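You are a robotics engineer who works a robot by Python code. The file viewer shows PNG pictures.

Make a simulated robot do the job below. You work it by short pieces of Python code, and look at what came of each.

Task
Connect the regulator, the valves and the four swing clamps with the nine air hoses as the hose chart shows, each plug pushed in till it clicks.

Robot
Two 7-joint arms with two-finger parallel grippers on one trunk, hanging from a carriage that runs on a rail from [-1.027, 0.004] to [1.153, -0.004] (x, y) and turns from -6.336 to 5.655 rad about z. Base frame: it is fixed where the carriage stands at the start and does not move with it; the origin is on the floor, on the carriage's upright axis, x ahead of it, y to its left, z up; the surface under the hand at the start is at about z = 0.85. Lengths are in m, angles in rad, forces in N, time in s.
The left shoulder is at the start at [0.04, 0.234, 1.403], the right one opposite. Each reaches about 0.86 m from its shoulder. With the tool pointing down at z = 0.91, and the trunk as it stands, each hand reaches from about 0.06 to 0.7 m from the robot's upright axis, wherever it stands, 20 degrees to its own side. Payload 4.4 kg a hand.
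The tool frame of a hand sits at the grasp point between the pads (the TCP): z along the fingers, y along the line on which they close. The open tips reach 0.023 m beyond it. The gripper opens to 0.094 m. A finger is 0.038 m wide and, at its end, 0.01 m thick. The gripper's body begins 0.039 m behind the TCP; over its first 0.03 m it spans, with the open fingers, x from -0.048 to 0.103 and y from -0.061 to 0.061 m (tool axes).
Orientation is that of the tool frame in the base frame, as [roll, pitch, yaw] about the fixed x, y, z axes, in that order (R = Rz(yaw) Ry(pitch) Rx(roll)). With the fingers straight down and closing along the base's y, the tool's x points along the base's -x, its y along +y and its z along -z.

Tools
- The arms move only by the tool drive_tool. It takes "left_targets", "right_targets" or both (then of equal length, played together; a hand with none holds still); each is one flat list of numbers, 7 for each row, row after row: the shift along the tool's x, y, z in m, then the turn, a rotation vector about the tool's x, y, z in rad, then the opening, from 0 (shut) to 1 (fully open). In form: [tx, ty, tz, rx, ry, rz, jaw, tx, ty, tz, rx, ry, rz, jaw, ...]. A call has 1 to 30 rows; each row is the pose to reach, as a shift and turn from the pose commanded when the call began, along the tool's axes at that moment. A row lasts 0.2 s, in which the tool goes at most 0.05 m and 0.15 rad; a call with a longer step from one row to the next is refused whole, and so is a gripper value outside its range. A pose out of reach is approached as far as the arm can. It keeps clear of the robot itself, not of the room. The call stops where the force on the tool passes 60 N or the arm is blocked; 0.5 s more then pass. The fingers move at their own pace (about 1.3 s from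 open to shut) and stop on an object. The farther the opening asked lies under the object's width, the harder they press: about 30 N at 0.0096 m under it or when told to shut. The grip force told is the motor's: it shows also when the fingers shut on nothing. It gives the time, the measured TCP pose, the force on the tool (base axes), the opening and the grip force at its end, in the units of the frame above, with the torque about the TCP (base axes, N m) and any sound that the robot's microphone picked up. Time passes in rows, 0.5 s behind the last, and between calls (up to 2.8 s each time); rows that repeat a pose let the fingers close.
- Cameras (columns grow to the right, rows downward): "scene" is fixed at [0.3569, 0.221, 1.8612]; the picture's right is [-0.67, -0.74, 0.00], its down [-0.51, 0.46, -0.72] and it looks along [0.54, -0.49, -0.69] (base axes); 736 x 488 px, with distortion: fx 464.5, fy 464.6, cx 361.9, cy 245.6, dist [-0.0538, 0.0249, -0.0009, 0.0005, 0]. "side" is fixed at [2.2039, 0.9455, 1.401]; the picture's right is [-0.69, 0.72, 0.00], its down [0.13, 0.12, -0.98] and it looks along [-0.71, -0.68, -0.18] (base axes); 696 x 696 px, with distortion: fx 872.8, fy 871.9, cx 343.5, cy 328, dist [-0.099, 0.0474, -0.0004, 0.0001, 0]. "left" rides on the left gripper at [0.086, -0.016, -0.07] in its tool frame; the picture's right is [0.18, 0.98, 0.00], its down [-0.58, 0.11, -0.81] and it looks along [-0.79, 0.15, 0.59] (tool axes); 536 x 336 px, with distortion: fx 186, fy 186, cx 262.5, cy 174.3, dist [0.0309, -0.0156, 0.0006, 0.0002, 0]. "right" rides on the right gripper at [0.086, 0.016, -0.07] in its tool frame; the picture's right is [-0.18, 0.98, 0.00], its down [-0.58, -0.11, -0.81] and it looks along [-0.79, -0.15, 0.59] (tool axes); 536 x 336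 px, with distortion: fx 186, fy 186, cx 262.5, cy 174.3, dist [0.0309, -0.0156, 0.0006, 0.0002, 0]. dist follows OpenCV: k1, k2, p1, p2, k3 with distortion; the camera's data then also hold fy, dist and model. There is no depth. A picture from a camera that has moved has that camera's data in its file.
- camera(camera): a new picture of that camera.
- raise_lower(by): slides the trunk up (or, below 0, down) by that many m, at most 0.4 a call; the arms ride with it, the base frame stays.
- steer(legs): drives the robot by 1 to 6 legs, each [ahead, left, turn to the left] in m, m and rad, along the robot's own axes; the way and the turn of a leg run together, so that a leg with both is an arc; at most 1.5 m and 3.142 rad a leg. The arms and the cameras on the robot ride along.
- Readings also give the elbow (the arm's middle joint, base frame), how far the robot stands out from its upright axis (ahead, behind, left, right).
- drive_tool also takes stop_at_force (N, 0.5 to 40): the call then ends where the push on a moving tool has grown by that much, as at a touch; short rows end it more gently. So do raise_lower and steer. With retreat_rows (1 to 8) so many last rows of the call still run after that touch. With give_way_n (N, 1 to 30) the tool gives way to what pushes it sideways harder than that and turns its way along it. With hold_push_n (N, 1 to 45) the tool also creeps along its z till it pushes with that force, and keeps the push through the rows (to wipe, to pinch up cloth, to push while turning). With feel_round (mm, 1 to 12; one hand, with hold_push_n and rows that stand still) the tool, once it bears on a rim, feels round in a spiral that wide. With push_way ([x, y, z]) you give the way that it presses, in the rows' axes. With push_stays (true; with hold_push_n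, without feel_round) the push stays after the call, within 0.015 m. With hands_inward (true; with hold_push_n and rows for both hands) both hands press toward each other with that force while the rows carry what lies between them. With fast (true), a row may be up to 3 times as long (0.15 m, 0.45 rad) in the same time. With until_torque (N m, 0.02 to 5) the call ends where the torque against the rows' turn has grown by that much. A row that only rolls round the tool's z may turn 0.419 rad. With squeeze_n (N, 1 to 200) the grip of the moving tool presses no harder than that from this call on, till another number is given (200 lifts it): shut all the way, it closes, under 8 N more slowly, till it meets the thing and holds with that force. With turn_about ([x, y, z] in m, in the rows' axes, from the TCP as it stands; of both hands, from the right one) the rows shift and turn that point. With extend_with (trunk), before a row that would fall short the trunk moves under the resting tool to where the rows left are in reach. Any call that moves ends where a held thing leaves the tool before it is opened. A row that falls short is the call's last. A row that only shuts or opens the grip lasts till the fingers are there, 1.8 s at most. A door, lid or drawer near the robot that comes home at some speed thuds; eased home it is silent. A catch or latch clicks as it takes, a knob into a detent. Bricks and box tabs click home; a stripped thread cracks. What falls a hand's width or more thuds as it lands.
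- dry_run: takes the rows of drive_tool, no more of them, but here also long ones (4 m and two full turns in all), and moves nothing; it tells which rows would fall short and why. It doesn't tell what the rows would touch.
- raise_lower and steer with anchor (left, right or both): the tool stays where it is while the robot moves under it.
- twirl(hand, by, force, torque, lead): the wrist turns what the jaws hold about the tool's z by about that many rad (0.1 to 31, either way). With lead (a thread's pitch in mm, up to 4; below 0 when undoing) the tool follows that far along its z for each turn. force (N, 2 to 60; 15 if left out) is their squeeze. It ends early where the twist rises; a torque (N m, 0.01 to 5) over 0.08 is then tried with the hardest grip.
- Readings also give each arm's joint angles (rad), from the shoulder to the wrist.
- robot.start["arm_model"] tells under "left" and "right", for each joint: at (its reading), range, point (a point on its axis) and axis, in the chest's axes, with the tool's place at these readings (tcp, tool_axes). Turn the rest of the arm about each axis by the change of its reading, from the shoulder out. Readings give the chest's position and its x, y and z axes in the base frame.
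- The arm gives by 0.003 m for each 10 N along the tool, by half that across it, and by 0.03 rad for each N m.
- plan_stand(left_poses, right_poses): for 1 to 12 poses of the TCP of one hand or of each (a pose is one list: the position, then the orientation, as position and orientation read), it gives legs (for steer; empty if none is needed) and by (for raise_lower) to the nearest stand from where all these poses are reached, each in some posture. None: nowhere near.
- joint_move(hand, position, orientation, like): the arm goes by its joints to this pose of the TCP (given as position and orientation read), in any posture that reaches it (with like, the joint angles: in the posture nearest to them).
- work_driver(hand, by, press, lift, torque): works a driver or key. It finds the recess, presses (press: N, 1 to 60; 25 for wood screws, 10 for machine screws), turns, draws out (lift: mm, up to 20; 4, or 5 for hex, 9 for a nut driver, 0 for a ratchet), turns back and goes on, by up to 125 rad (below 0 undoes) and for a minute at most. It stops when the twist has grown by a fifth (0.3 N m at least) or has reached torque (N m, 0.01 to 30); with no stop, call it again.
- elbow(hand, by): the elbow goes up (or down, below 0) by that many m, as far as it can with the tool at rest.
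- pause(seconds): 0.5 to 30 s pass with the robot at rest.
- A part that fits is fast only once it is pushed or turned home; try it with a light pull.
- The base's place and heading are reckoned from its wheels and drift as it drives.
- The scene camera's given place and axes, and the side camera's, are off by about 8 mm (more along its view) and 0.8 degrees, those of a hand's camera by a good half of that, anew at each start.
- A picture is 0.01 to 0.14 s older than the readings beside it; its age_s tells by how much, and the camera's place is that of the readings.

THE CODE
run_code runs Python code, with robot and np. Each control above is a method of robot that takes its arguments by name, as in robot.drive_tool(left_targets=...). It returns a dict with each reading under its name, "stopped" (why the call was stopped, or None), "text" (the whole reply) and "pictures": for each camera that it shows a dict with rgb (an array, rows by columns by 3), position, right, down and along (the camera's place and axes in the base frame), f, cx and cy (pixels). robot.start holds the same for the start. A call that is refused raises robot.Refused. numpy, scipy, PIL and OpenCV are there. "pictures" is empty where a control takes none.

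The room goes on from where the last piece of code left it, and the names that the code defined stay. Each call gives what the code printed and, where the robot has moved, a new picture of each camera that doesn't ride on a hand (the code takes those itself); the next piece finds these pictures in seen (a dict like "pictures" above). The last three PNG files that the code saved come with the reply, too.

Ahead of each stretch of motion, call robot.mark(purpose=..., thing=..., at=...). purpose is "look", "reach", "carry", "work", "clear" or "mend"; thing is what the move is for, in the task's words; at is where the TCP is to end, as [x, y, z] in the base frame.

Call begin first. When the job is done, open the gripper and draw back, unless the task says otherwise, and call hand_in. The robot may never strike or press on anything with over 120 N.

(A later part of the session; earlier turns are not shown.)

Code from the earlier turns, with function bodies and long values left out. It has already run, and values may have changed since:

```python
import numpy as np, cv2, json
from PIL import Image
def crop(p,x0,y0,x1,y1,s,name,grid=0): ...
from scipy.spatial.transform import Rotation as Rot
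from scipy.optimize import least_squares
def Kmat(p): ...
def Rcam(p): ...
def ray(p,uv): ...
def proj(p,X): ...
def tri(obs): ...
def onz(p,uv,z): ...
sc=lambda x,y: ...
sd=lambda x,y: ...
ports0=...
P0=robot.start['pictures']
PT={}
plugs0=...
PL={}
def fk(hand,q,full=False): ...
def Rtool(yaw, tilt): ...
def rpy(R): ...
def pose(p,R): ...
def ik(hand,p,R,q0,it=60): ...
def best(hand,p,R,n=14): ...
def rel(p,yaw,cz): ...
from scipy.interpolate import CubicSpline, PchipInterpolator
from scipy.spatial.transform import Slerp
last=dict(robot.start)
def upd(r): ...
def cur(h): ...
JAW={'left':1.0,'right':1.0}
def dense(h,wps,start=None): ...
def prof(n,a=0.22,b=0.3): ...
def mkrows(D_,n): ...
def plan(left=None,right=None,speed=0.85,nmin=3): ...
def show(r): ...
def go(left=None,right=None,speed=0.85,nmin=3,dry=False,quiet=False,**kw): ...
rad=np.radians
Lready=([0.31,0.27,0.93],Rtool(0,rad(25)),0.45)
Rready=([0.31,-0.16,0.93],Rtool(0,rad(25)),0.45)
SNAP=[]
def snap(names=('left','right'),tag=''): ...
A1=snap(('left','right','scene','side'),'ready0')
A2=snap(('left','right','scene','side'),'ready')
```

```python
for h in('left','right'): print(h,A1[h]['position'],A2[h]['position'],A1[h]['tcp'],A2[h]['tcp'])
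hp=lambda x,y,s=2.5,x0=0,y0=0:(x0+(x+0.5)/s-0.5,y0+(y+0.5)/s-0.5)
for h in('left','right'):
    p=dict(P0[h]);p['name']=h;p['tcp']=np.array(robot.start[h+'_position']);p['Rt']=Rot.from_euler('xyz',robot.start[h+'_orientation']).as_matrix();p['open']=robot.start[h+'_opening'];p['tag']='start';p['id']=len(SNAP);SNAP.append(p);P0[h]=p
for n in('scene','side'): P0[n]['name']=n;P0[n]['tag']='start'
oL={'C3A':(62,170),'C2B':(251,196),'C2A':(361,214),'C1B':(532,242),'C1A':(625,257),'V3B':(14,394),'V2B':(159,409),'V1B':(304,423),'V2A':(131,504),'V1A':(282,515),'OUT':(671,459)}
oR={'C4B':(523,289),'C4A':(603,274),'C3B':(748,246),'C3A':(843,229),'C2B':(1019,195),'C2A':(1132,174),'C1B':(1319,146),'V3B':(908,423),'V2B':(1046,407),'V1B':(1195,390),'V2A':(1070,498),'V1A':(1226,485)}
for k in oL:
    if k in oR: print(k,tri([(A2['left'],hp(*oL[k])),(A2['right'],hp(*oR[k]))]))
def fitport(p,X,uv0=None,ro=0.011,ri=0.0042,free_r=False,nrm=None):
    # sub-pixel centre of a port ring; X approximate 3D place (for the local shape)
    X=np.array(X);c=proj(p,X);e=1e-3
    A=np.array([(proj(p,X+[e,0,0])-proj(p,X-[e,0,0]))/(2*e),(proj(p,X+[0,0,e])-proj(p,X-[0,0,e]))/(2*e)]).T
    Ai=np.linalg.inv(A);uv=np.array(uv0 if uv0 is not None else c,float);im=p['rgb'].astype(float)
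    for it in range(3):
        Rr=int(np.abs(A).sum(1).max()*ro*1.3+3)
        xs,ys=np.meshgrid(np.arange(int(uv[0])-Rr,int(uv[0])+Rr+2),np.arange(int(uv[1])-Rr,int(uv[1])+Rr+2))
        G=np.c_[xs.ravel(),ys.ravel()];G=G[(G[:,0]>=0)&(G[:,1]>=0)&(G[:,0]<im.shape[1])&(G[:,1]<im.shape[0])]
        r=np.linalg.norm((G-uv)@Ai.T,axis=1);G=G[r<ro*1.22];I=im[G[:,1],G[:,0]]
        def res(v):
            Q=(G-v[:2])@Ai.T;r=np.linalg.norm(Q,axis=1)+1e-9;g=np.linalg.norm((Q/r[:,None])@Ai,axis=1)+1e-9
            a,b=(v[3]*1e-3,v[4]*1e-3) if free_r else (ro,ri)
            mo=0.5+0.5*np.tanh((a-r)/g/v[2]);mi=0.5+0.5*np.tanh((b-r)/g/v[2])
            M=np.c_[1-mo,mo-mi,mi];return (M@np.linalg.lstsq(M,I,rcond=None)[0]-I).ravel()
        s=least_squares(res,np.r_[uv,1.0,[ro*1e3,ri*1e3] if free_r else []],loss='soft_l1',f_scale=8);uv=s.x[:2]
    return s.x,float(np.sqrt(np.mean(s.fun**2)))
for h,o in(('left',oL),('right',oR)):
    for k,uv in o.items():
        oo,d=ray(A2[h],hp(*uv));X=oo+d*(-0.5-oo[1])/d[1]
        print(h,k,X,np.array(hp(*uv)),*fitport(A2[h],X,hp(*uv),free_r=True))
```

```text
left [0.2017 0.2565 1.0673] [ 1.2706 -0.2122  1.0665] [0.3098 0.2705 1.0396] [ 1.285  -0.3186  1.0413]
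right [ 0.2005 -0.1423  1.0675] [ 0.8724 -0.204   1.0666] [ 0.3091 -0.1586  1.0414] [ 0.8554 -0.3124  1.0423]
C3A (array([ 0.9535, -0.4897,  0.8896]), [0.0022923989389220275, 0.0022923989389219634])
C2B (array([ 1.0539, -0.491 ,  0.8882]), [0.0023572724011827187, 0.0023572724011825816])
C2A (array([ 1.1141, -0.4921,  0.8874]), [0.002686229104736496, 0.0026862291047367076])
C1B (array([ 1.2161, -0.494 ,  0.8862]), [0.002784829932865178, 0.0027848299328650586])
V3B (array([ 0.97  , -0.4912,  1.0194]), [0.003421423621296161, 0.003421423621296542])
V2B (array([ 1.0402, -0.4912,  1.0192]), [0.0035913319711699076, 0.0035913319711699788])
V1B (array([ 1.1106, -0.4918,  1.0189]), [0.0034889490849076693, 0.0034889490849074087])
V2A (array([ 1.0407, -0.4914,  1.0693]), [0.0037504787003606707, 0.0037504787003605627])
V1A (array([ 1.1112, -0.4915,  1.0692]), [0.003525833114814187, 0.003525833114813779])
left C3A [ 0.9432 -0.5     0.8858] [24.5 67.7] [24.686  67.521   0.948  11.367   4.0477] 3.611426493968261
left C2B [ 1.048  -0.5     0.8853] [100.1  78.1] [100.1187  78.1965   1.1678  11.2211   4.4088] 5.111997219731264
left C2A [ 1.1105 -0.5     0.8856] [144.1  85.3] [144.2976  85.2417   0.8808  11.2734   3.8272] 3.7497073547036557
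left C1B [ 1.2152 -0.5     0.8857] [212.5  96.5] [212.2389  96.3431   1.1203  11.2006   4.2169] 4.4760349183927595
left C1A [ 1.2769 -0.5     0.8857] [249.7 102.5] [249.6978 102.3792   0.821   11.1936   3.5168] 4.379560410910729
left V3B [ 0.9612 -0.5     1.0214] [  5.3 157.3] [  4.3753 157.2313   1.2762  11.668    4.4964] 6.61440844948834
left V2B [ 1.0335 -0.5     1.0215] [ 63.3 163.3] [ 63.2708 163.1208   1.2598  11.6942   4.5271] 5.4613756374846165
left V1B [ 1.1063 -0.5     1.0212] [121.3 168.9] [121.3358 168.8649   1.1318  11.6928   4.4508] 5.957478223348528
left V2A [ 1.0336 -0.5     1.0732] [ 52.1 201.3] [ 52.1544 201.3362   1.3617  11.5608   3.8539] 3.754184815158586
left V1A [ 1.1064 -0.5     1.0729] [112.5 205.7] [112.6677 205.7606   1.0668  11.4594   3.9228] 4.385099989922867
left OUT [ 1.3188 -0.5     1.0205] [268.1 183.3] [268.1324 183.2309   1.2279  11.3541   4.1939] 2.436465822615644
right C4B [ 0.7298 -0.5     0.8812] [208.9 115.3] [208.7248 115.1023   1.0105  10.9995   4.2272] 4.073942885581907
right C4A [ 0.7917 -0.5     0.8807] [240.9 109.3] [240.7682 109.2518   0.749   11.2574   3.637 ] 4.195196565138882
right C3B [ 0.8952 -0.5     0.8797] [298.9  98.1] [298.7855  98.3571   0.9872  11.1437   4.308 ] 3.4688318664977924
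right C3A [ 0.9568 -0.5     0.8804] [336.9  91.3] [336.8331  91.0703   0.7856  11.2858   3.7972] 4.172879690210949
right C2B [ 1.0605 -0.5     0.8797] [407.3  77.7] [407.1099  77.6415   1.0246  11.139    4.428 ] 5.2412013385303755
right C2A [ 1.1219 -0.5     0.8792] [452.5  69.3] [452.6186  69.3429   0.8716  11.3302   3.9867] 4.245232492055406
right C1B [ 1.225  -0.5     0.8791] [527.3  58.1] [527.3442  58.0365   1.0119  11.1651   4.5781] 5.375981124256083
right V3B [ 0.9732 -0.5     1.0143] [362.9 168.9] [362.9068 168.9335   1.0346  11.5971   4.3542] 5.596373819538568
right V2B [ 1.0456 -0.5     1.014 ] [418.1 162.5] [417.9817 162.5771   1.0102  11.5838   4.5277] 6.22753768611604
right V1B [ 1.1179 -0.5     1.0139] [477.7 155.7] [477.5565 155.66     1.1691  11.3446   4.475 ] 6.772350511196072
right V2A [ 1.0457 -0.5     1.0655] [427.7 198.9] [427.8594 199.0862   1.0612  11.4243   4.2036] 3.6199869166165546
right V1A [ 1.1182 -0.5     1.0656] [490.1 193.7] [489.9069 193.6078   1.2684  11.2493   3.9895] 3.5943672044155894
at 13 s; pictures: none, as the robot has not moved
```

```python
def nom(h):
    s=1 if h=='left' else -1
    a=np.array([-0.7925,s*0.1485,0.5914]);a/=np.linalg.norm(a)
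    r=np.array([s*0.1485,0.7925,0]);r/=np.linalg.norm(r)
    return np.array([0.0865,-s*0.0161,-0.0698]),np.array([r,np.cross(a,r),a]).T
def toolof(p):
    t,Rc=nom(p['name']);R=Rcam(p)@Rc.T
    return np.array(p['position'])-R@t,R
CAL={'left':np.zeros(6),'right':np.zeros(6),'scene':np.zeros(6),'side':np.zeros(6)}
def camtool(h,c=None):
    c=CAL[h] if c is None else c;t,Rc=nom(h)
    return t+c[:3],Rot.from_rotvec(c[3:]).as_matrix()@Rc
def withpose(p,pos,R):
    q=dict(p);q['position']=pos;q['right'],q['down'],q['along']=R.T;return q
def cal(p,c=None):
    n=p['name'];c=CAL[n] if c is None else c
    if n in('left','right'):
        t,Rc=camtool(n,c);pt,Rt=toolof(p);q=withpose(p,pt+Rt@t,Rt@Rc);q['pt'],q['Rt_']=pt,Rt;return q
    return withpose(p,np.array(p['position'])+c[:3],Rot.from_rotvec(c[3:]).as_matrix()@Rcam(p))
def intool(p,c=None): return withpose(p,*camtool(p['name'],c))
def fproj(p,X):
    Xc=(np.atleast_2d(X)-p['position'])@np.array([p['right'],p['down'],p['along']]).T
    x,y=Xc[:,0]/Xc[:,2],Xc[:,1]/Xc[:,2];k1,k2,p1,p2,k3=p['dist'];r2=x*x+y*y;k=1+k1*r2+k2*r2*r2
    return np.c_[p['f']*(x*k+2*p1*x*y+p2*(r2+2*x*x))+p['cx'],p['fy']*(y*k+p1*(r2+2*y*y)+2*p2*x*y)+p['cy']]
# panel model: origin (x,y) at V1A's foot, yaw, z of clamp row, and layout
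def panel(v):
    x0,y0,yaw,zc,dzB,dzA,dzI,dzO,vp,cp,ab,xc,xi,xo=v
    L={}
    for i in range(4):
        L[f'V{i+1}A']=(-i*vp,zc+dzA);L[f'V{i+1}B']=(-i*vp,zc+dzB)
        L[f'C{i+1}A']=(xc-i*cp,zc);L[f'C{i+1}B']=(xc-i*cp-ab,zc)
    L['IN']=(xi,zc+dzI);L['OUT']=(xo,zc+dzO)
    return {k:np.array([x0+u*np.cos(yaw),y0+u*np.sin(yaw),z]) for k,(u,z) in L.items()}
PV=np.array([1.111,-0.492,0,0.888,0.132,0.182,0.157,0.132,0.07,0.16,0.06,0.164,0.076,0.205])
OBS=[] # (pic,port,uv,sigma)
for h,o in(('left',oL),('right',oR)):
    for k,uv in o.items():
        if (h,k)==('left','V3B'):continue
        OBS.append((A2[h],k,fitport(A2[h],panel(PV)[k],hp(*uv))[0][:2],0.25))
for k,(a,b) in ports0.items():
    OBS.append((P0['scene'],k,fitport(P0['scene'],PT[k],sc(*a))[0][:2],0.25));OBS.append((P0['side'],k,fitport(P0['side'],PT[k],sd(*b))[0][:2],0.2))
GOBS=[]
def addg(p,d,f):
    for k,uv in d.items(): GOBS.append((p,k,np.array(f(*uv))))
addg(P0['left'],{'n-':(398,88),'f-':(432,265),'n+':(1043,183),'f+':(944,322),'s1':(247,601),'s2':(498,612),'s3':(1014,638),'s4':(1199,648),'e-':(187,485),'e+':(1230,560),'k-':(63,759),'k+':(1322,785)},lambda x,y:hp(x,y,4,80,90))
addg(P0['right'],{'n-':(308,163),'f-':(410,303),'n+':(923,62),'f+':(902,235),'s1':(141,583),'s2':(316,570),'s3':(792,534),'s4':(1019,519),'e-':(112,507),'e+':(1082,418),'k-':(25,708),'k+':(1175,655)},lambda x,y:hp(x,y,4,100,90))
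addg(A2['left'],{'n-':(566,294),'n+':(754,325),'f+':(709,405)},hp)
addg(A2['right'],{'n-':(537,314),'f-':(583,398),'n+':(717,282),'f+':(714,370)},hp)
GV=np.array([0.018,0.0225,0.025,-0.05,0.045,0.022,-0.04,0.052,-0.058,0.0])
def gpt(k,op,g):
    w,zt,xb,zs,y1,y2,ze,ye,zk,do=g
    if k[0] in'nf': return np.array([w if k[0]=='n' else -w,(op/2+do)*(1 if k[1]=='+' else -1),zt])
    if k[0]=='s': return np.array([xb,[-y1,-y2,y2,y1][int(k[1])-1],zs])
    return np.array([xb,ye*(1 if k[1]=='+' else -1),ze if k[0]=='e' else zk])
# plug centres (free points on one level)
PLOBS=[]
for k,(a,b) in plugs0.items(): PLOBS+= [(P0['scene'],k,sc(*a),0.5),(P0['side'],k,sd(*b),0.5)]
PLOBS+=[(A2['left'],'b1a',hp(843,163),0.6),(A2['left'],'k1',hp(738,226),0.6),(A2['left'],'y1a',hp(334,55),0.8),(A2['right'],'k2',hp(644,204),0.6),(A2['right'],'b1b',hp(711,203),0.6),(A2['right'],'y2b',hp(407,279),0.6),(A2['right'],'y1b',hp(188,137),0.8)]
plk=list(plugs0);PLV=np.array([PL[k][:2]+[-0.013,0] for k in plk]).ravel();ZP=0.859
def BA(verbose=True):
    global PV,GV,PLV,ZP
    names=['left','right','scene','side']
    def unpack(v): return {n:v[6*i:6*i+6] for i,n in enumerate(names)},v[24:38],v[38:48],v[48],v[49:].reshape(-1,2)
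    def res(v,parts=False):
        C,pv,g,zp,pl=unpack(v);Pn=panel(pv);cache={}
        def cc(p):
            if id(p) not in cache: cache[id(p)]=cal(p,C[p['name']])
            return cache[id(p)]
        r1=[(fproj(cc(p),Pn[k])[0]-uv)/s for p,k,uv,s in OBS]
        it={h:intool(A2[h],C[h]) for h in('left','right')}
        r2=[(fproj(it[p['name']],gpt(k,p['open'],g))[0]-uv)/(0.4 if k[0]=='s' else 0.9) for p,k,uv in GOBS]
        r3=[(fproj(cc(p),np.r_[pl[plk.index(k)],zp])[0]-uv)/s for p,k,uv,s in PLOBS]
        pr=[C[h]/np.r_[[0.004]*3,[0.008]*3] for h in names[:2]]+[C[h]/np.r_[[0.02]*3,[0.02]*3] for h in names[2:]]
        pr+=[[(g[0]-0.018)/0.0007,(g[1]-0.0228)/0.0004,g[9]/0.0005,(g[6]+0.039)/0.001,(pv[8]-0.07)/0.0003,(pv[9]-0.16)/0.0005,(pv[10]-0.06)/0.0003]]
        if parts: return r1,r2,r3
        return np.concatenate([np.ravel(r1),np.ravel(r2),np.ravel(r3)]+[np.ravel(x) for x in pr])
    v0=np.concatenate([CAL[n] for n in names]+[PV,GV,[ZP],PLV])
    s=least_squares(res,v0,x_scale=1e-3,loss='soft_l1',f_scale=2)
    C,PV,GV,ZP,pl=unpack(s.x);PLV=pl.ravel();CAL.update(C)
    sg=np.sqrt(np.diag(np.linalg.inv(s.jac.T@s.jac)))
    if verbose:
        for i,n in enumerate(names): print(n,C[n],'+-',sg[6*i:6*i+6])
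        print('panel',PV,'+-',sg[24:38]);print('grip',GV);print('plug z',ZP,sg[48])
        print('rms',[float(np.sqrt(np.mean(np.square(x)))) for x in res(s.x,True)])
    return res(s.x,True)
rr=BA()
for (p,k,uv),r in zip(GOBS,rr[1]): print(p['name'],k,np.round(r,1),end='; ')
print();print({k:np.round(v,4) for k,v in zip(plk,PLV.reshape(-1,2))})
```

```text
left [ 0.0004  0.0013  0.0047 -0.004  -0.0011 -0.0011] +- [0.0008 0.0002 0.0008 0.001  0.0017 0.0013]
right [-0.0005  0.0052 -0.0016 -0.002  -0.0003  0.0039] +- [0.0007 0.0003 0.0008 0.001  0.0018 0.0015]
scene [ 0.0042 -0.0005 -0.0041  0.0049  0.0052 -0.0081] +- [0.0024 0.003  0.0029 0.0024 0.0018 0.0021]
side [-0.0104 -0.0051  0.0035 -0.0037  0.0047  0.0021] +- [0.0031 0.0037 0.0029 0.0017 0.0008 0.0021]
panel [ 1.1148 -0.4913 -0.0028  0.8879  0.1303  0.1803  0.1552  0.1301  0.07    0.16    0.06    0.1645  0.0749  0.2046] +- [0.0004 0.0012 0.0018 0.0008 0.0003 0.0003 0.0005 0.0004 0.0001 0.0002 0.0002 0.0003 0.0005 0.0005]
grip [ 0.0176  0.0228  0.0252 -0.0478  0.0394  0.0216 -0.0394  0.0466 -0.0582  0.0006]
plug z 0.8581819834044772 0.0008256622996217688
rms [0.2361793899201457, 1.2542583171757948, 0.5261118486480069]
left n- [-0.  -0.4]; left f- [ 0.3 -1.7]; left n+ [-0.5  0. ]; left f+ [ 0.7 -0.7]; left s1 [-0.1 -0.1]; left s2 [-0.4 -0.3]; left s3 [-0.5 -0.2]; left s4 [-0.   0.2]; left e- [0.5 0.6]; left e+ [0.6 0.1]; left k- [0.  0.2]; left k+ [ 0.6 -0.1]; right n- [ 0.1 -0.5]; right f- [-0.7 -1.3]; right n+ [ 0.4 -0.2]; right f+ [ 0.5 -0.3]; right s1 [0.6 0.4]; right s2 [-0.3  0. ]; right s3 [-0.2  0.3]; right s4 [ 0.3 -0. ]; right e- [ 0.4 -0.3]; right e+ [-0.5 -0.2]; right k- [-0.9 -0.2]; right k+ [-0.1 -0.4]; left n- [1.5 1.5]; left n+ [-1.3 -0.1]; left f+ [0.7 4.4]; right n- [ 0.4 -1.5]; right f- [-0.2  1.4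]; right n+ [-1.8  0.1]; right f+ [4.4 5.7]; 
{'k1': array([ 1.3513, -0.483 ]), 'k2': array([ 0.836 , -0.4687]), 'b1a': array([ 1.3896, -0.4188]), 'b1b': array([ 0.8786, -0.4806]), 'b2a': array([ 1.328 , -0.2969]), 'b2b': array([ 0.8089, -0.2619]), 'b3a': array([ 1.2366, -0.2255]), 'b3b': array([ 0.7281, -0.1329]), 'b4a': array([ 1.3936, -0.2181]), 'b4b': array([ 0.8988, -0.0927]), 'y1a': array([ 1.1358, -0.4134]), 'y1b': array([ 0.6309, -0.3557]), 'y2a': array([ 1.1365, -0.3642]), 'y2b': array([ 0.6402, -0.4972]), 'y3a': array([ 1.101 , -0.2313]), 'y3b': array([ 0.5812, -0.2431]), 'y4a': array([ 1.1678, -0.1383]), 'y4b': array([ 0.6579, -0.2116])}
at 13 s; pictures: none, as the robot has not moved
```

```python
GOBS=[g for g in GOBS if not(g[0]['tag']=='ready' and g[1][0]=='f')]
rr=BA()
PORT=panel(PV)
def top(p,x0,x1,y0,y1,z,ppm=1500,grid=0.05,name=None):
    # robot's view from above: +x to the left, -y up
    q=cal(p);xs=np.arange(x1,x0,-1/ppm);ys=np.arange(y0,y1,1/ppm);X,Y=np.meshgrid(xs,ys)
    W=np.c_[X.ravel(),Y.ravel(),np.full(X.size,z)];uv=fproj(q,W).astype(np.float32)
    Xc=(W-q['position'])@np.array([q['right'],q['down'],q['along']]).T
    bad=(Xc[:,2]<0.01)|(np.hypot(Xc[:,0],Xc[:,1])>1.8*Xc[:,2]);uv[bad]=-10
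    im=cv2.remap(p['rgb'],uv[:,0].reshape(X.shape),uv[:,1].reshape(X.shape),cv2.INTER_CUBIC)
    for x in np.arange(np.ceil(x0/grid)*grid,x1,grid):
        u=int(round((x1-x)*ppm));cv2.line(im,(u,0),(u,10),(255,255,255),1);cv2.putText(im,f'{x:.2f}',(u-16,22),0,0.42,(255,255,255),1)
        for y in np.arange(np.ceil(y0/grid)*grid,y1,grid): cv2.circle(im,(u,int(round((y-y0)*ppm))),1,(255,255,255),-1)
    for y in np.arange(np.ceil(y0/grid)*grid,y1,grid):
        v=int(round((y-y0)*ppm));cv2.line(im,(0,v),(10,v),(255,255,255),1);cv2.putText(im,f'{y:.2f}',(12,v+4),0,0.42,(255,255,255),1)
    if name: Image.fromarray(im).save(name)
    return im
top(P0['scene'],0.52,1.48,-0.58,-0.04,0.856,1500,name='a.png')
Image.fromarray(np.vstack([top(A2['left'],1.05,1.45,-0.52,-0.39,0.857,3500,0.02),top(A2['right'],0.78,1.18,-0.52,-0.39,0.857,3500,0.02)])).save('b.png')
crop(A2['left'],270,45,370,105,12,'c.png',10)
print(PORT)
```

```text
left [ 0.0011  0.0013  0.0046 -0.0039 -0.001  -0.0009] +- [0.0008 0.0002 0.0008 0.001  0.0017 0.0013]
right [ 0.0002  0.0053 -0.0017 -0.0019 -0.0001  0.0041] +- [0.0008 0.0004 0.0009 0.001  0.0018 0.0015]
scene [ 0.0043  0.0003 -0.0044  0.005   0.0051 -0.0083] +- [0.0024 0.003  0.0029 0.0024 0.0018 0.0021]
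side [-0.0102 -0.0046  0.0032 -0.0037  0.0046  0.0018] +- [0.0032 0.0037 0.0029 0.0017 0.0008 0.0021]
panel [ 1.1147 -0.4906 -0.0031  0.8876  0.1303  0.1803  0.1552  0.1301  0.07    0.16    0.06    0.1645  0.0749  0.2046] +- [0.0004 0.0012 0.0018 0.0008 0.0003 0.0003 0.0005 0.0004 0.0001 0.0002 0.0002 0.0004 0.0005 0.0005]
grip [ 0.0181  0.0228  0.0258 -0.0479  0.0394  0.0216 -0.0394  0.0466 -0.0582  0.0009]
plug z 0.8579481704991749 0.0008417842210573195
rms [0.23400904163400313, 0.5205408275343337, 0.5264713404833857]
{'V1A': array([ 1.1147, -0.4906,  1.0679]), 'V1B': array([ 1.1147, -0.4906,  1.0179]), 'C1A': array([ 1.2792, -0.4911,  0.8876]), 'C1B': array([ 1.2192, -0.491 ,  0.8876]), 'V2A': array([ 1.0447, -0.4904,  1.0679]), 'V2B': array([ 1.0447, -0.4904,  1.0179]), 'C2A': array([ 1.1192, -0.4907,  0.8876]), 'C2B': array([ 1.0592, -0.4905,  0.8876]), 'V3A': array([ 0.9748, -0.4902,  1.0679]), 'V3B': array([ 0.9748, -0.4902,  1.0179]), 'C3A': array([ 0.9592, -0.4902,  0.8876]), 'C3B': array([ 0.8992, -0.49  ,  0.8876]), 'V4A': array([ 0.9048, -0.49  ,  1.0679]), 'V4B': array([ 0.9048, -0.49  ,  1.0179]), 'C4A': array([ 0.7992, -0.4897,  0.8876]), 'C4B': array([ 0.7392, -0.4895,  0.8876]), 'IN': array([ 1.1896, -0.4909,  1.0428]), 'OUT': array([ 1.3193, -0.4913,  1.0178])}
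at 13 s; pictures: a.png, b.png, c.png
```

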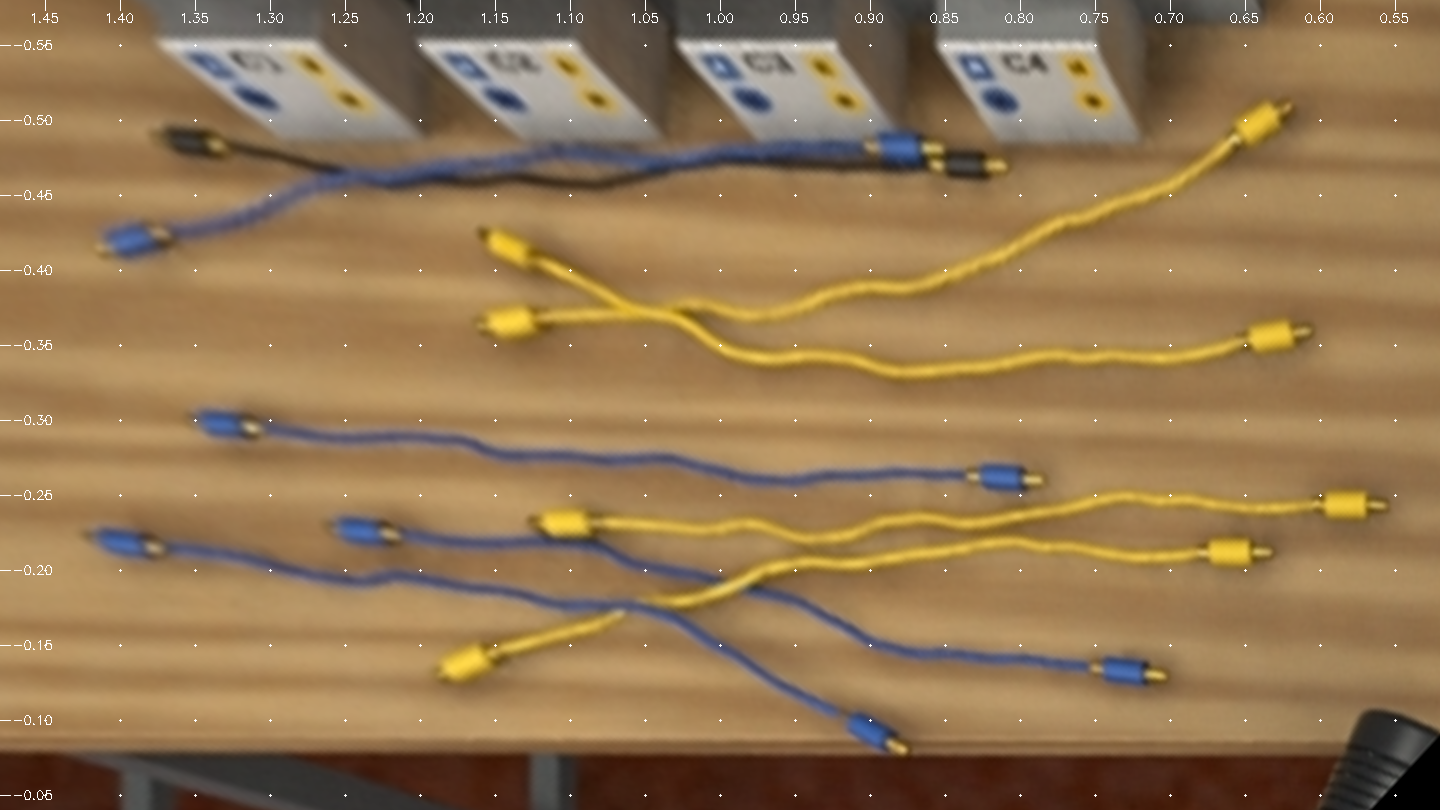

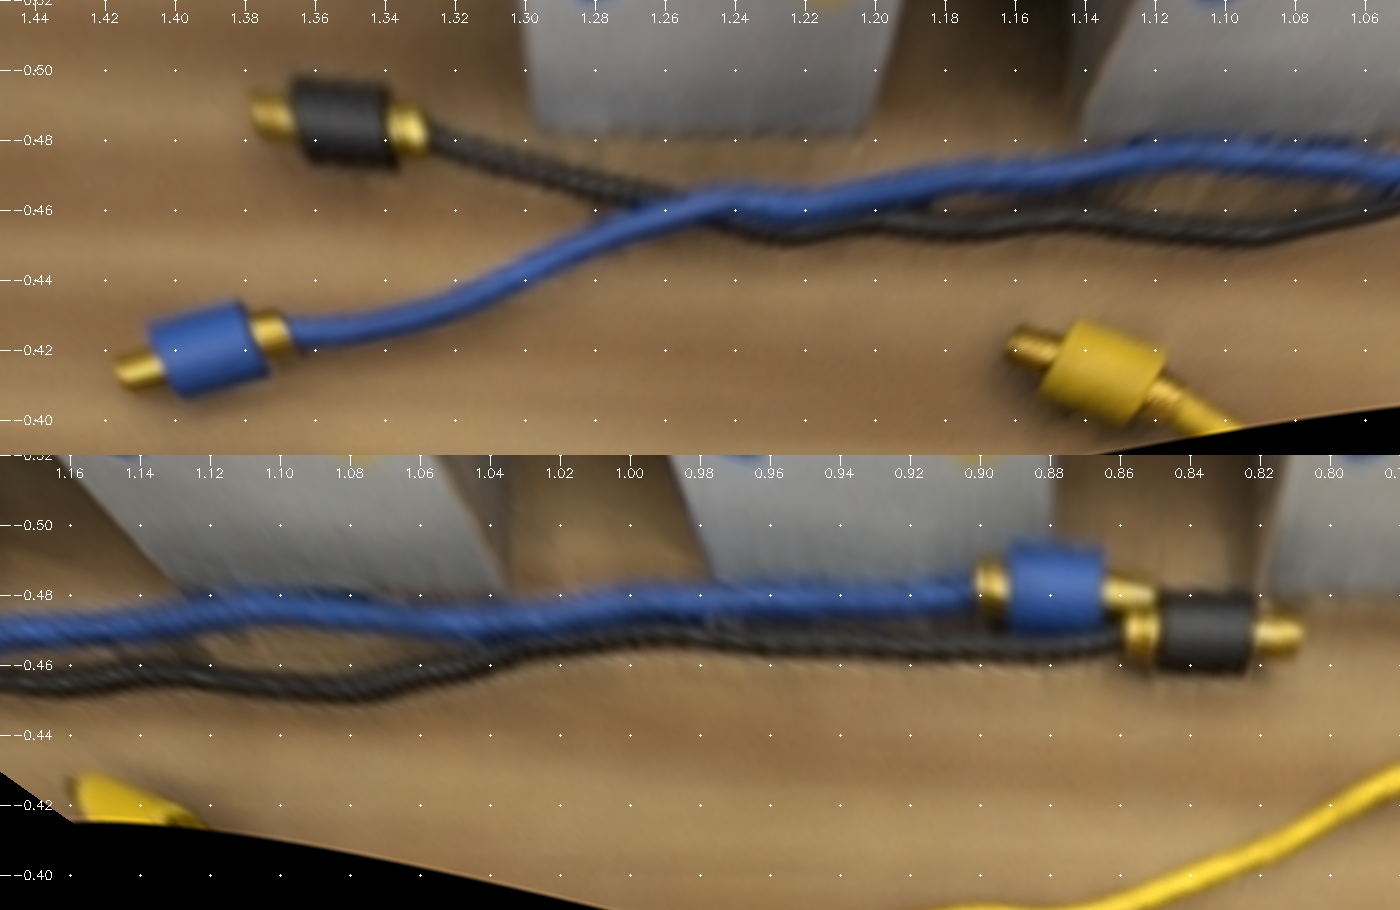

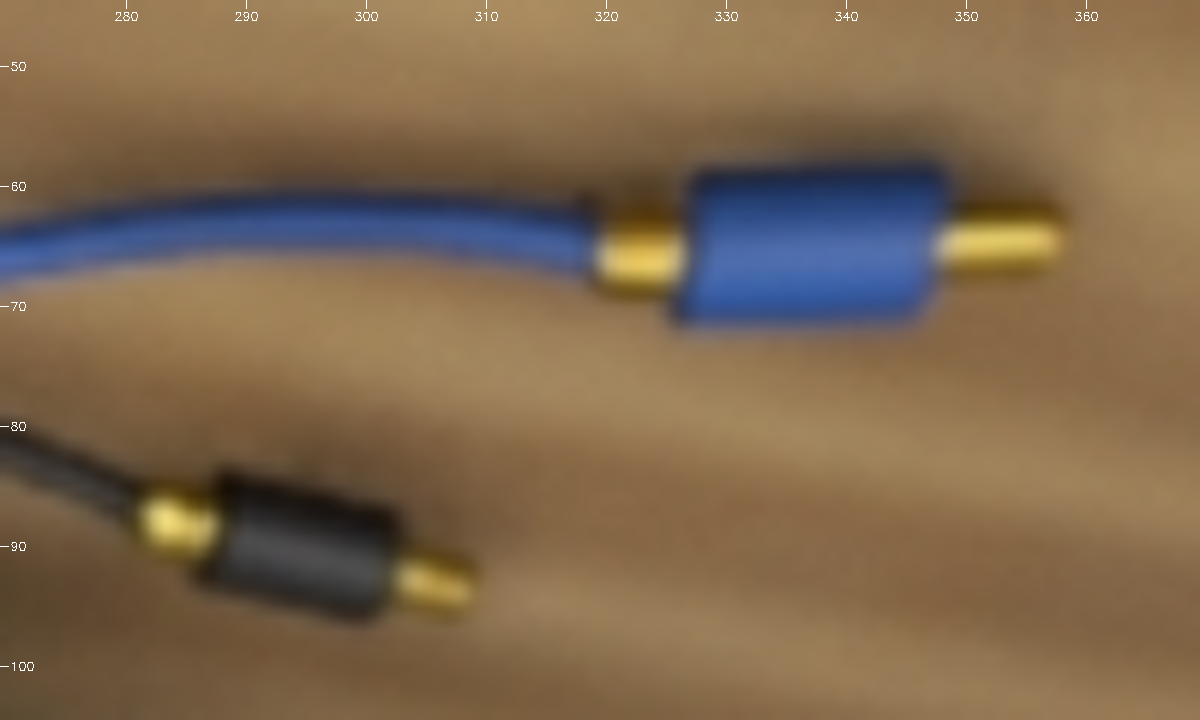

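```python
import time
from scipy.spatial import ConvexHull
DIM=dict(L=0.027,r=0.008,ls=0.014,rs=0.004,lb=0.01,rb=0.0045)
def rim(c,a,r,n=20):
    u=np.cross(a,[0.13,0.21,0.97]);u/=np.linalg.norm(u);v=np.cross(a,u);t=np.linspace(0,2*np.pi,n,endpoint=False)
    return c+r*1.008*(np.outer(np.cos(t),u)+np.outer(np.sin(t),v))
def plugparts(c,a,d=None):
    d=d or DIM;L=d['L']/2
    return [np.vstack([rim(c-a*L,a,d['r']),rim(c+a*L,a,d['r'])]),
            np.vstack([rim(c+a*L,a,d['rs'],12),rim(c+a*(L+d['ls']-0.0025),a,d['rs'],12),rim(c+a*(L+d['ls']),a,d['rs']*0.5,12)]),
            np.vstack([rim(c-a*L,a,d['rb'],12),rim(c-a*(L+d['lb']),a,d['rb'],12)])]
def sdf(uv,G):
    e=ConvexHull(uv).equations;return (G@e[:,:2].T+e[:,2]).max(1)
def score(im,col):
    f=im.astype(float);R,G_,B=f[...,0],f[...,1],f[...,2];s=R+G_+B+25
    if col=='y': return np.clip(((G_-B)/s-0.14)/0.11,0,1)
    if col=='b': return np.clip(((B-R)/s+0.12)/0.3,0,1)
    return np.clip((0.16-(R-B)/s)/0.13,0,1)*np.clip((330-s)/90,0,1)
def fingers(op):
    out=[]
    for s in(-1,1):
        out.append(np.array([[x,s*(op/2+0.0009+y),z] for x in(-0.019,0.019) for y in(0,0.0095) for z in(-0.039,0.023)]))
    return out
def plugres(q,S_,c,a,col,G,d=None,dil=0.0):
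    pp=[fproj(q,x) for x in plugparts(c,a,d)];m=[0.5-0.5*np.tanh((sdf(u,G)-dil)/0.9) for u in pp]
    if col=='y': M=np.maximum(m[0],np.maximum(m[1],m[2]))
    else: M=m[0]*(1-(m[2] if (q['position']-c)@a<0 else m[1]))
    return M-S_[G[:,1],G[:,0]]
def pix(q,c,a,col,pad=5,occ=()):
    pp=[fproj(q,x) for x in plugparts(c,a)];al=np.vstack(pp);lo=np.maximum(al.min(0)-pad-1,0).astype(int);hi=np.minimum(al.max(0)+pad+1,np.array(q['rgb'].shape[1::-1])-1).astype(int)
    xs,ys=np.meshgrid(np.arange(lo[0],hi[0]+1),np.arange(lo[1],hi[1]+1));G=np.c_[xs.ravel(),ys.ravel()]
    k=np.minimum(sdf(pp[0],G),sdf(pp[1],G))<pad
    hose=fproj(q,np.vstack([rim(c-a*(DIM['L']/2+0.007),a,0.0045),rim(c-a*(DIM['L']/2+0.025),a,0.006)]));k&=sdf(hose,G)>0.5
    for o in occ: k&=sdf(o,G)>1.5
    return G[k]
def overlay(q,c,a,s=8,half=38,extra=()):
    uv=fproj(q,c)[0];H,W=q['rgb'].shape[:2];x0=int(np.clip(uv[0]-half,0,W-2*half));y0=int(np.clip(uv[1]-half,0,H-2*half))
    im=cv2.resize(q['rgb'][y0:y0+2*half,x0:x0+2*half],None,fx=s,fy=s,interpolation=cv2.INTER_CUBIC)
    for X in plugparts(c,a)+list(extra):
        u=fproj(q,X);u=u[ConvexHull(u).vertices];cv2.polylines(im,[np.round(((u-[x0,y0]+0.5)*s-0.5)*16).astype(np.int32)],True,(255,0,60),1,cv2.LINE_AA,4)
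    return im
def dirv(yaw,pit=0): return np.array([np.cos(yaw)*np.cos(pit),np.sin(yaw)*np.cos(pit),np.sin(pit)])
def fitplug(pics,xy,yaw,col,z=None,freez=False,dims=False):
    qs=[cal(p) for p in pics];Ss=[score(p['rgb'],col) for p in pics];z=ZP if z is None else z
    v=np.r_[xy[0]*1e3,xy[1]*1e3,np.degrees(yaw),0,z*1e3,DIM['L']*1e3,DIM['r']*1e3,DIM['ls']*1e3]
    idx=[0,1,2,3]+([4] if freez else [])+([5,6,7] if dims else [])
    def un(w):
        u=v.copy();u[idx]=w;return np.r_[u[0],u[1],u[4]]*1e-3,dirv(rad(u[2])),dict(DIM,L=u[5]*1e-3,r=u[6]*1e-3,ls=u[7]*1e-3),u[3]
    for pad in(9,5,3):
        c,a,_,_=un(v[idx]);Gs=[pix(q,c,a,col,pad) for q in qs]
        def res(w):
            c,a,d,dil=un(w);return np.concatenate([plugres(q,S_,c,a,col,G,d,dil) for q,S_,G in zip(qs,Ss,Gs)]+[[dil*(30 if dims else 3)]])
        s=least_squares(lambda x:res(v[idx]+x-1),np.ones(len(idx)),diff_step=0.05,loss='soft_l1',f_scale=0.4,max_nfev=25);v[idx]+=s.x-1
    c,a,d,dil=un(v[idx])
    print('plug',c,'yaw',round(v[2],1),'dil',round(dil,2),'rms',round(float(np.sqrt(np.mean(s.fun**2))),3),d if dims else '')
    return c,rad(v[2]),[overlay(q,c,a) for q in qs]
def save(ims,name='a.png'):
    h=max(i.shape[0] for i in ims);Image.fromarray(np.hstack([np.pad(i,((0,h-i.shape[0]),(0,4),(0,0))) for i in ims])).save(name)
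PLd=dict(zip(plk,PLV.reshape(-1,2)))
o1=fitplug([A2['left']],PLd['b1a'],rad(14),'b',dims=True)
o2=fitplug([A2['left']],PLd['y1a'],rad(-22),'y',dims=True)
o3=fitplug([A2['left']],PLd['k1'],rad(-8),'k',dims=True)
o4=fitplug([P0['left']],PLd['y3b'],rad(180),'y',dims=True)
save(o1[2]+o2[2]+o3[2])
```

```text
plug [ 1.3893 -0.419   0.8579] yaw 15.9 dil -0.0 rms 0.062 {'L': np.float64(0.02605302626033752), 'r': np.float64(0.007726515884926751), 'ls': np.float64(0.014), 'rs': 0.004, 'lb': 0.01, 'rb': 0.0045}
plug [ 1.1367 -0.412   0.8579] yaw -20.3 dil -0.0 rms 0.13 {'L': np.float64(0.02616132201561273), 'r': np.float64(0.008166033490961185), 'ls': np.float64(0.013072596929646595), 'rs': 0.004, 'lb': 0.01, 'rb': 0.0045}
plug [ 1.3512 -0.484   0.8579] yaw -4.8 dil -0.0 rms 0.066 {'L': np.float64(0.02211489694521072), 'r': np.float64(0.005692577123596119), 'ls': np.float64(0.014), 'rs': 0.004, 'lb': 0.01, 'rb': 0.0045}
plug [ 0.5834 -0.2434  0.8579] yaw 178.2 dil -0.0 rms 0.199 {'L': np.float64(0.025693073724612103), 'r': np.float64(0.008117629382791341), 'ls': np.float64(0.014094517882736128), 'rs': 0.004, 'lb': 0.01, 'rb': 0.0045}
at 13 s; pictures: a.png
```

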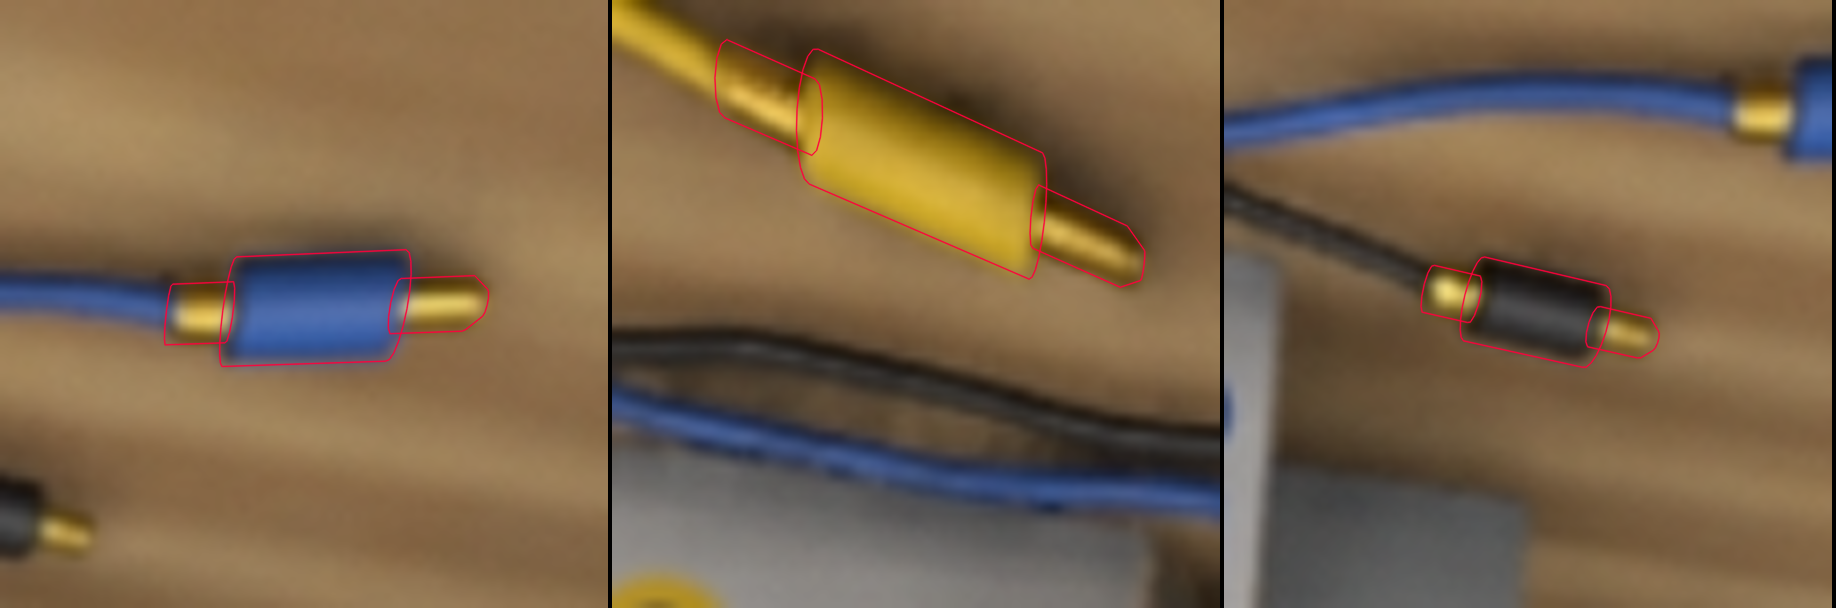

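```python
DIM['L']=0.026
POSE={};PIC={};LOG=[]
def sense(hands=('left','right'),tag=''):
    A=snap(hands,tag)
    for h in hands: PIC[h]=A[h];POSE[h]=toolof(A[h])
    return A
def cur(h): return POSE[h]
def reading(h): return np.array(last[h+'_position']),Rot.from_euler('xyz',last[h+'_orientation']).as_matrix()
for h in('left','right'): POSE[h]=toolof(A2[h]);PIC[h]=A2[h]
def mv(left=None,right=None,tag='',**kw):
    r=go(left,right,**kw)
    if kw.get('dry'): return r
    sense(tag=tag)
    for h,w in(('left',left),('right',right)):
        if w:
            p,R=POSE[h];pr,Rr=reading(h)
            print(f' {h} cam-pose {p} err mm',np.round((p-w[-1][0])*1e3,1),'rot mrad',np.round(Rot.from_matrix(R@w[-1][1].T).as_rotvec()*1e3,1),'reading-cam',np.round((pr-p)*1e3,1))
    return r
def grasp_pose(c,yaw,tilt,fsh=None,clear=0.0004):
    corner=0.019*np.cos(tilt)+0.023*np.sin(tilt);low=0.023*np.cos(tilt)+0.019*np.sin(tilt)
    fsh=corner+0.0003 if fsh is None else fsh
    p=np.array([c[0],c[1],ZP])-dirv(yaw)*(fsh-DIM['L']/2);p[2]=ZP-0.008+low+clear
    return p,Rtool(yaw,tilt)
UP=np.array([0,0,1.]);T18=rad(18);OP=0.38
g,Rg=grasp_pose(o2[0],o2[1],T18)
robot.mark(purpose="reach",thing="yellow hose for V1 B - C2 B",at=list(map(float,g)))
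mv(left=[(g+UP*0.045,Rg,OP)],tag='pre')
f1=fitplug([PIC['left']],o2[0],o2[1],'y');f2=fitplug([PIC['left'],A2['left']],o2[0],o2[1],'y',freez=True)
save(f1[2]+f2[2],'b.png');crop(PIC['left'],0,0,536,336,2,'a.png',20)
```

```text
t=17.3 stopped=None
 left: p=[1.1263, -0.4067, 0.9244] o=[-3.14, 0.314, 2.784] F=[-0.1, -0.3, 0.8] T=[0.01, -0.04, 0.01] open=0.0357 g=0.1 q=[0.023, -0.155, -0.291, 1.428, -0.459, -1.491, 1.566]
 right: p=[0.8556, -0.3123, 1.0423] o=[3.136, 0.433, 1.548] F=[0.4, 0.1, -0.2] T=[0.0, 0.03, -0.03] open=0.0424 g=0.0 q=[0.009, 0.621, -0.888, 2.182, 0.016, -1.442, 1.033]
 | left joints allow a turn about the tool's z of: [5.934, -0.175]
 left cam-pose [ 1.1254 -0.4069  0.9247] err mm [0.4 0.8 1.6] rot mrad [-0.7 -1.4 -2.5] reading-cam [ 0.9  0.2 -0.3]
plug [ 1.1371 -0.4125  0.8579] yaw -24.5 dil -0.59 rms 0.182 
plug [ 1.1367 -0.4122  0.8576] yaw -22.8 dil -0.12 rms 0.181
at 17 s; pictures: scene, side, b.png, a.png
```

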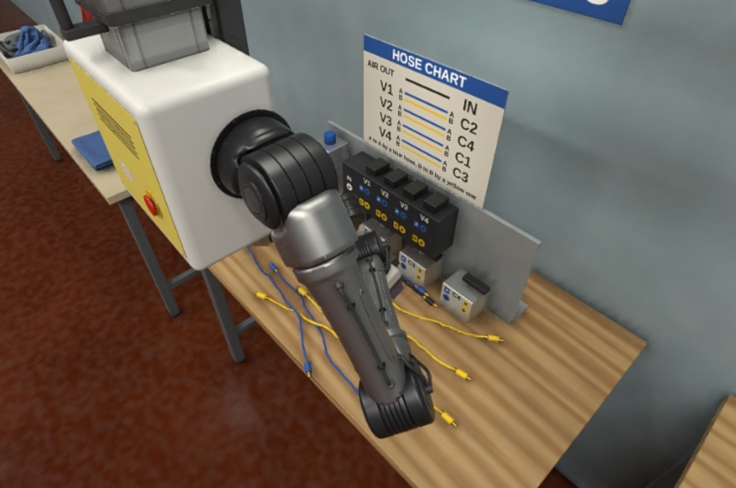

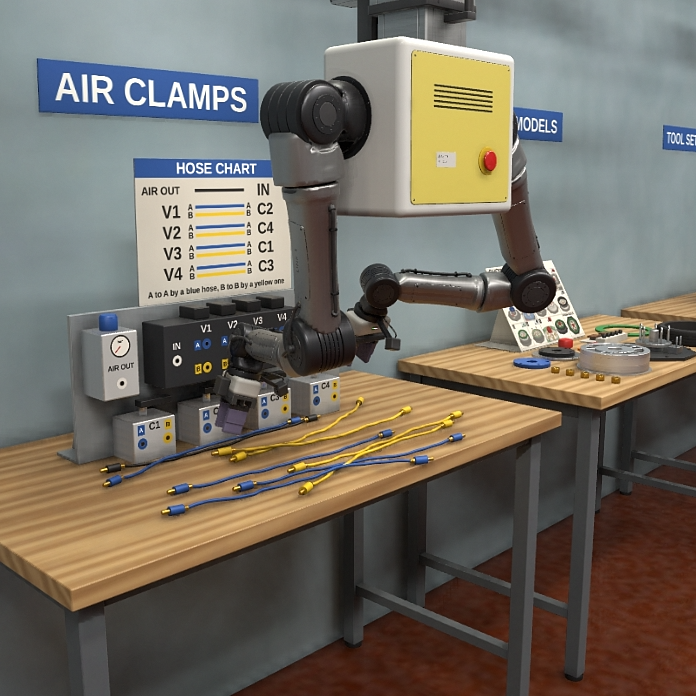

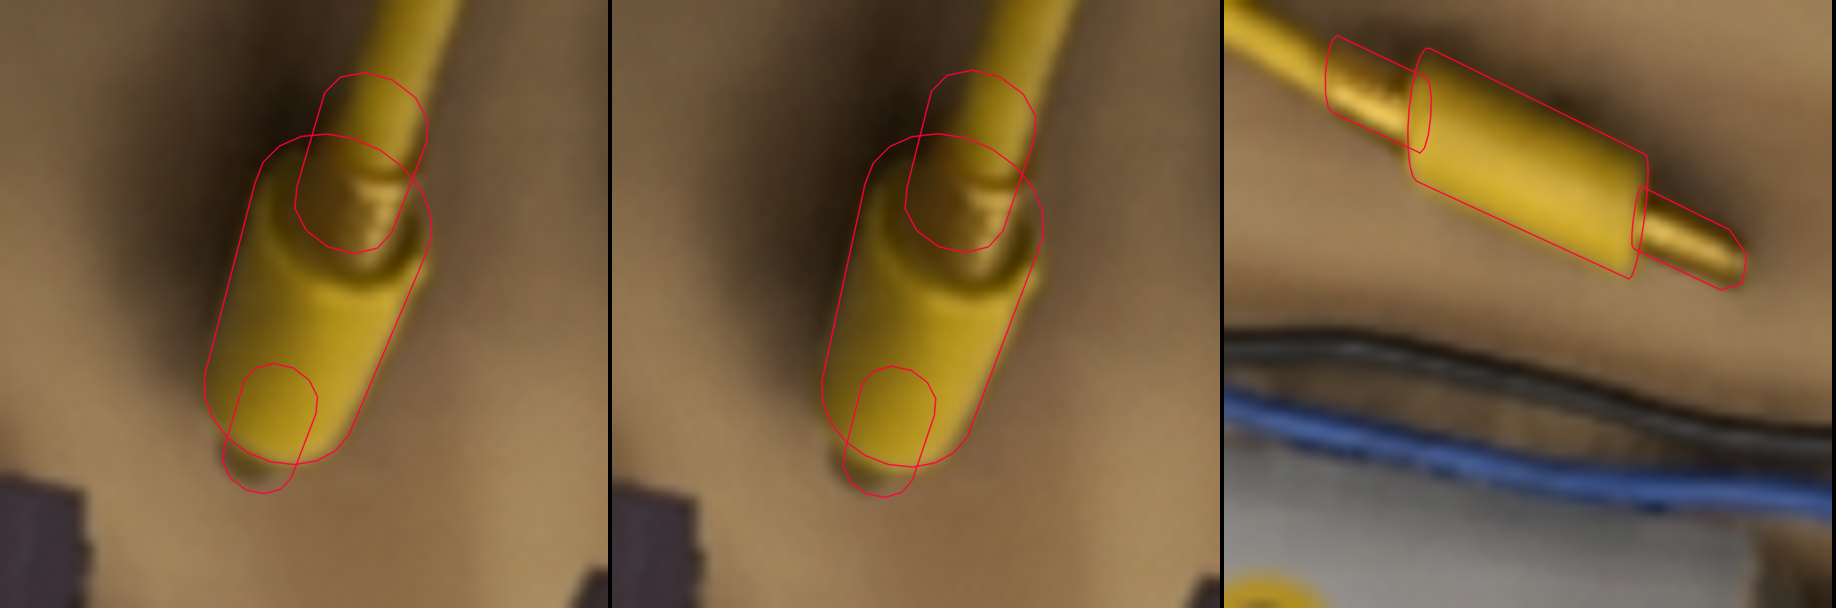

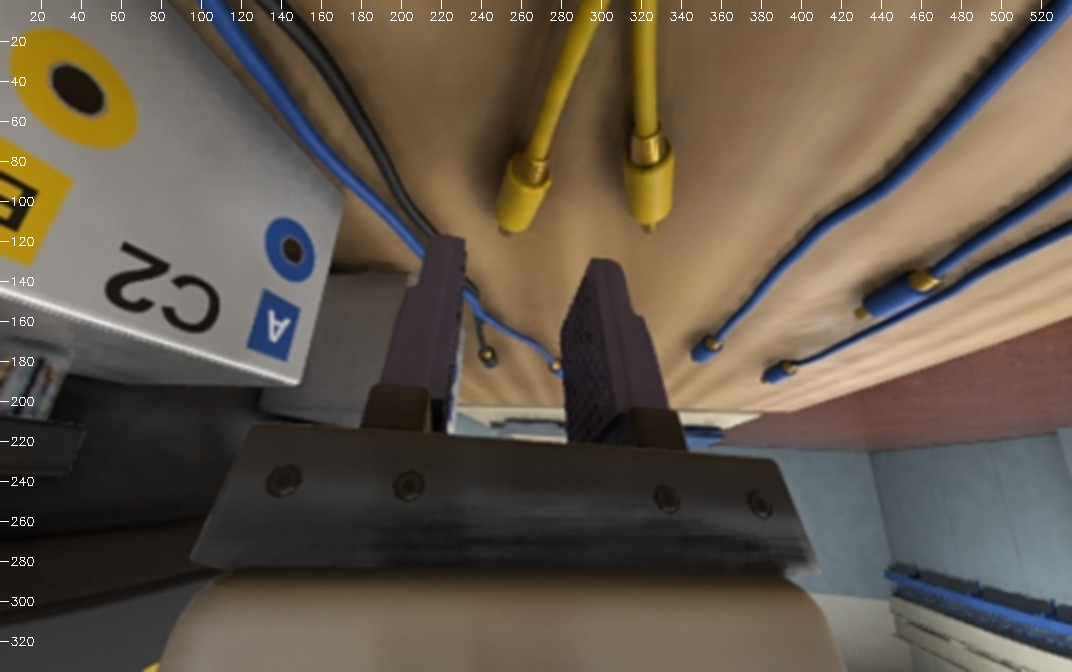

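```python
def rays(q,G):
    n=cv2.undistortPoints(G.astype(float).reshape(-1,1,2),Kmat(q),np.array(q['dist']))[:,0]
    return np.c_[n,np.ones(len(n))]@np.array([q['right'],q['down'],q['along']])
def fitport2(p,k,occ=(),ro=0.011,ri=0.0043,verbose=True,dx0=(0,0),rmax=1.2):
    q=cal(p);X=PORT[k];im=p['rgb'].astype(float);n=np.array([-np.sin(PV[2]),np.cos(PV[2]),0]);ex=np.array([np.cos(PV[2]),np.sin(PV[2]),0])
    u=fproj(q,rim(X,n,0.017));lo=np.maximum(u.min(0),0).astype(int);hi=np.minimum(u.max(0)+1,np.array(im.shape[1::-1])-1).astype(int)
    xs,ys=np.meshgrid(np.arange(lo[0],hi[0]+1),np.arange(lo[1],hi[1]+1));G=np.c_[xs.ravel(),ys.ravel()]
    for o in occ: G=G[sdf(o,G)>2.0]
    def pl(G):
        d=rays(q,G);W=q['position']+d*(((X-q['position'])@n)/(d@n))[:,None]-X;return np.c_[W@ex,W[:,2]]*1e3
    Q=pl(G);Qu=pl(G+[1,0])-Q;Qv=pl(G+[0,1])-Q;I=im[G[:,1],G[:,0]];v=np.array([dx0[0],dx0[1],1.0])
    for it in range(3):
        m=np.linalg.norm(Q-v[:2],axis=1)<ro*1e3*rmax
        def res(w):
            E=Q[m]-w[:2];r=np.linalg.norm(E,axis=1)+1e-9;e=E/r[:,None];g=np.hypot((e*Qu[m]).sum(1),(e*Qv[m]).sum(1))+1e-9
            mo=0.5+0.5*np.tanh((ro*1e3-r)/g/w[2]);mi=0.5+0.5*np.tanh((ri*1e3-r)/g/w[2])
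            M=np.c_[1-mo,mo-mi,mi];return (M@np.linalg.lstsq(M,I[m],rcond=None)[0]-I[m]).ravel()
        s=least_squares(res,v,loss='soft_l1',f_scale=8);v=s.x
    Xm=X+ex*v[0]*1e-3+UP*v[1]*1e-3;rms=float(np.sqrt(np.mean(s.fun**2)))
    if verbose: print(' port',k,'off mm',np.round(v[:2],2),'blur',round(v[2],2),'rms',round(rms,1),'n',int(m.sum()),'dist',round(float(np.linalg.norm(X-q['position'])),3))
    return Xm,fproj(q,Xm)[0],rms
def addports(p,ks,occ=()):
    for k in ks:
        Xm,uv,rms=fitport2(p,k,occ);d=np.linalg.norm(Xm-p['position'])
        OBS.append((p,k,uv,float(np.hypot(0.2,186*0.0004/d))))
addports(PIC['left'],['C2A','C2B'])
rr=BA();PORT=panel(PV)
f1=fitplug([PIC['left']],o2[0],o2[1],'y');f2=fitplug([PIC['left'],A2['left']],o2[0],o2[1],'y',freez=True)
y2a=fitplug([PIC['left']],PLd['y2a'],rad(5),'y');save(f1[2]+y2a[2])
```

```text
port C2A off mm [2.13 1.12] blur 0.88 rms 6.8 n 888 dist 0.16
 port C2B off mm [2.22 1.17] blur 1.77 rms 10.5 n 3714 dist 0.133
left [ 0.0024  0.0012  0.0042 -0.0032 -0.0057 -0.0014] +- [0.0003 0.0002 0.0004 0.001  0.0013 0.0013]
right [ 0.0015  0.0051 -0.0022 -0.0041 -0.0048  0.0029] +- [0.0003 0.0003 0.0004 0.0009 0.0014 0.0015]
scene [ 0.0055 -0.0006 -0.0058  0.0048  0.0046 -0.0073] +- [0.0023 0.0029 0.0028 0.0024 0.0018 0.0021]
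side [-0.0129 -0.0067  0.0019 -0.0047  0.005   0.0019] +- [0.003  0.0036 0.0029 0.0017 0.0008 0.0022]
panel [ 1.1151 -0.489  -0.0024  0.8896  0.1298  0.1797  0.1546  0.1295  0.0699  0.1597  0.0598  0.1641  0.0747  0.2041] +- [0.0004 0.0003 0.0018 0.0005 0.0002 0.0003 0.0005 0.0004 0.0001 0.0002 0.0002 0.0003 0.0005 0.0004]
grip [ 0.0184  0.0229  0.0268 -0.0485  0.0395  0.0217 -0.04    0.0467 -0.0589  0.0012]
plug z 0.8597030359719267 0.0006309694751308144
rms [0.4361984778078406, 0.5007367900973496, 0.5405557621821323]
plug [ 1.1349 -0.412   0.8597] yaw -24.4 dil -0.74 rms 0.185 
plug [ 1.1362 -0.4122  0.8581] yaw -22.7 dil -0.11 rms 0.177 
plug [ 1.1351 -0.3657  0.8597] yaw 8.8 dil -1.15 rms 0.232
at 17 s; pictures: a.png
```

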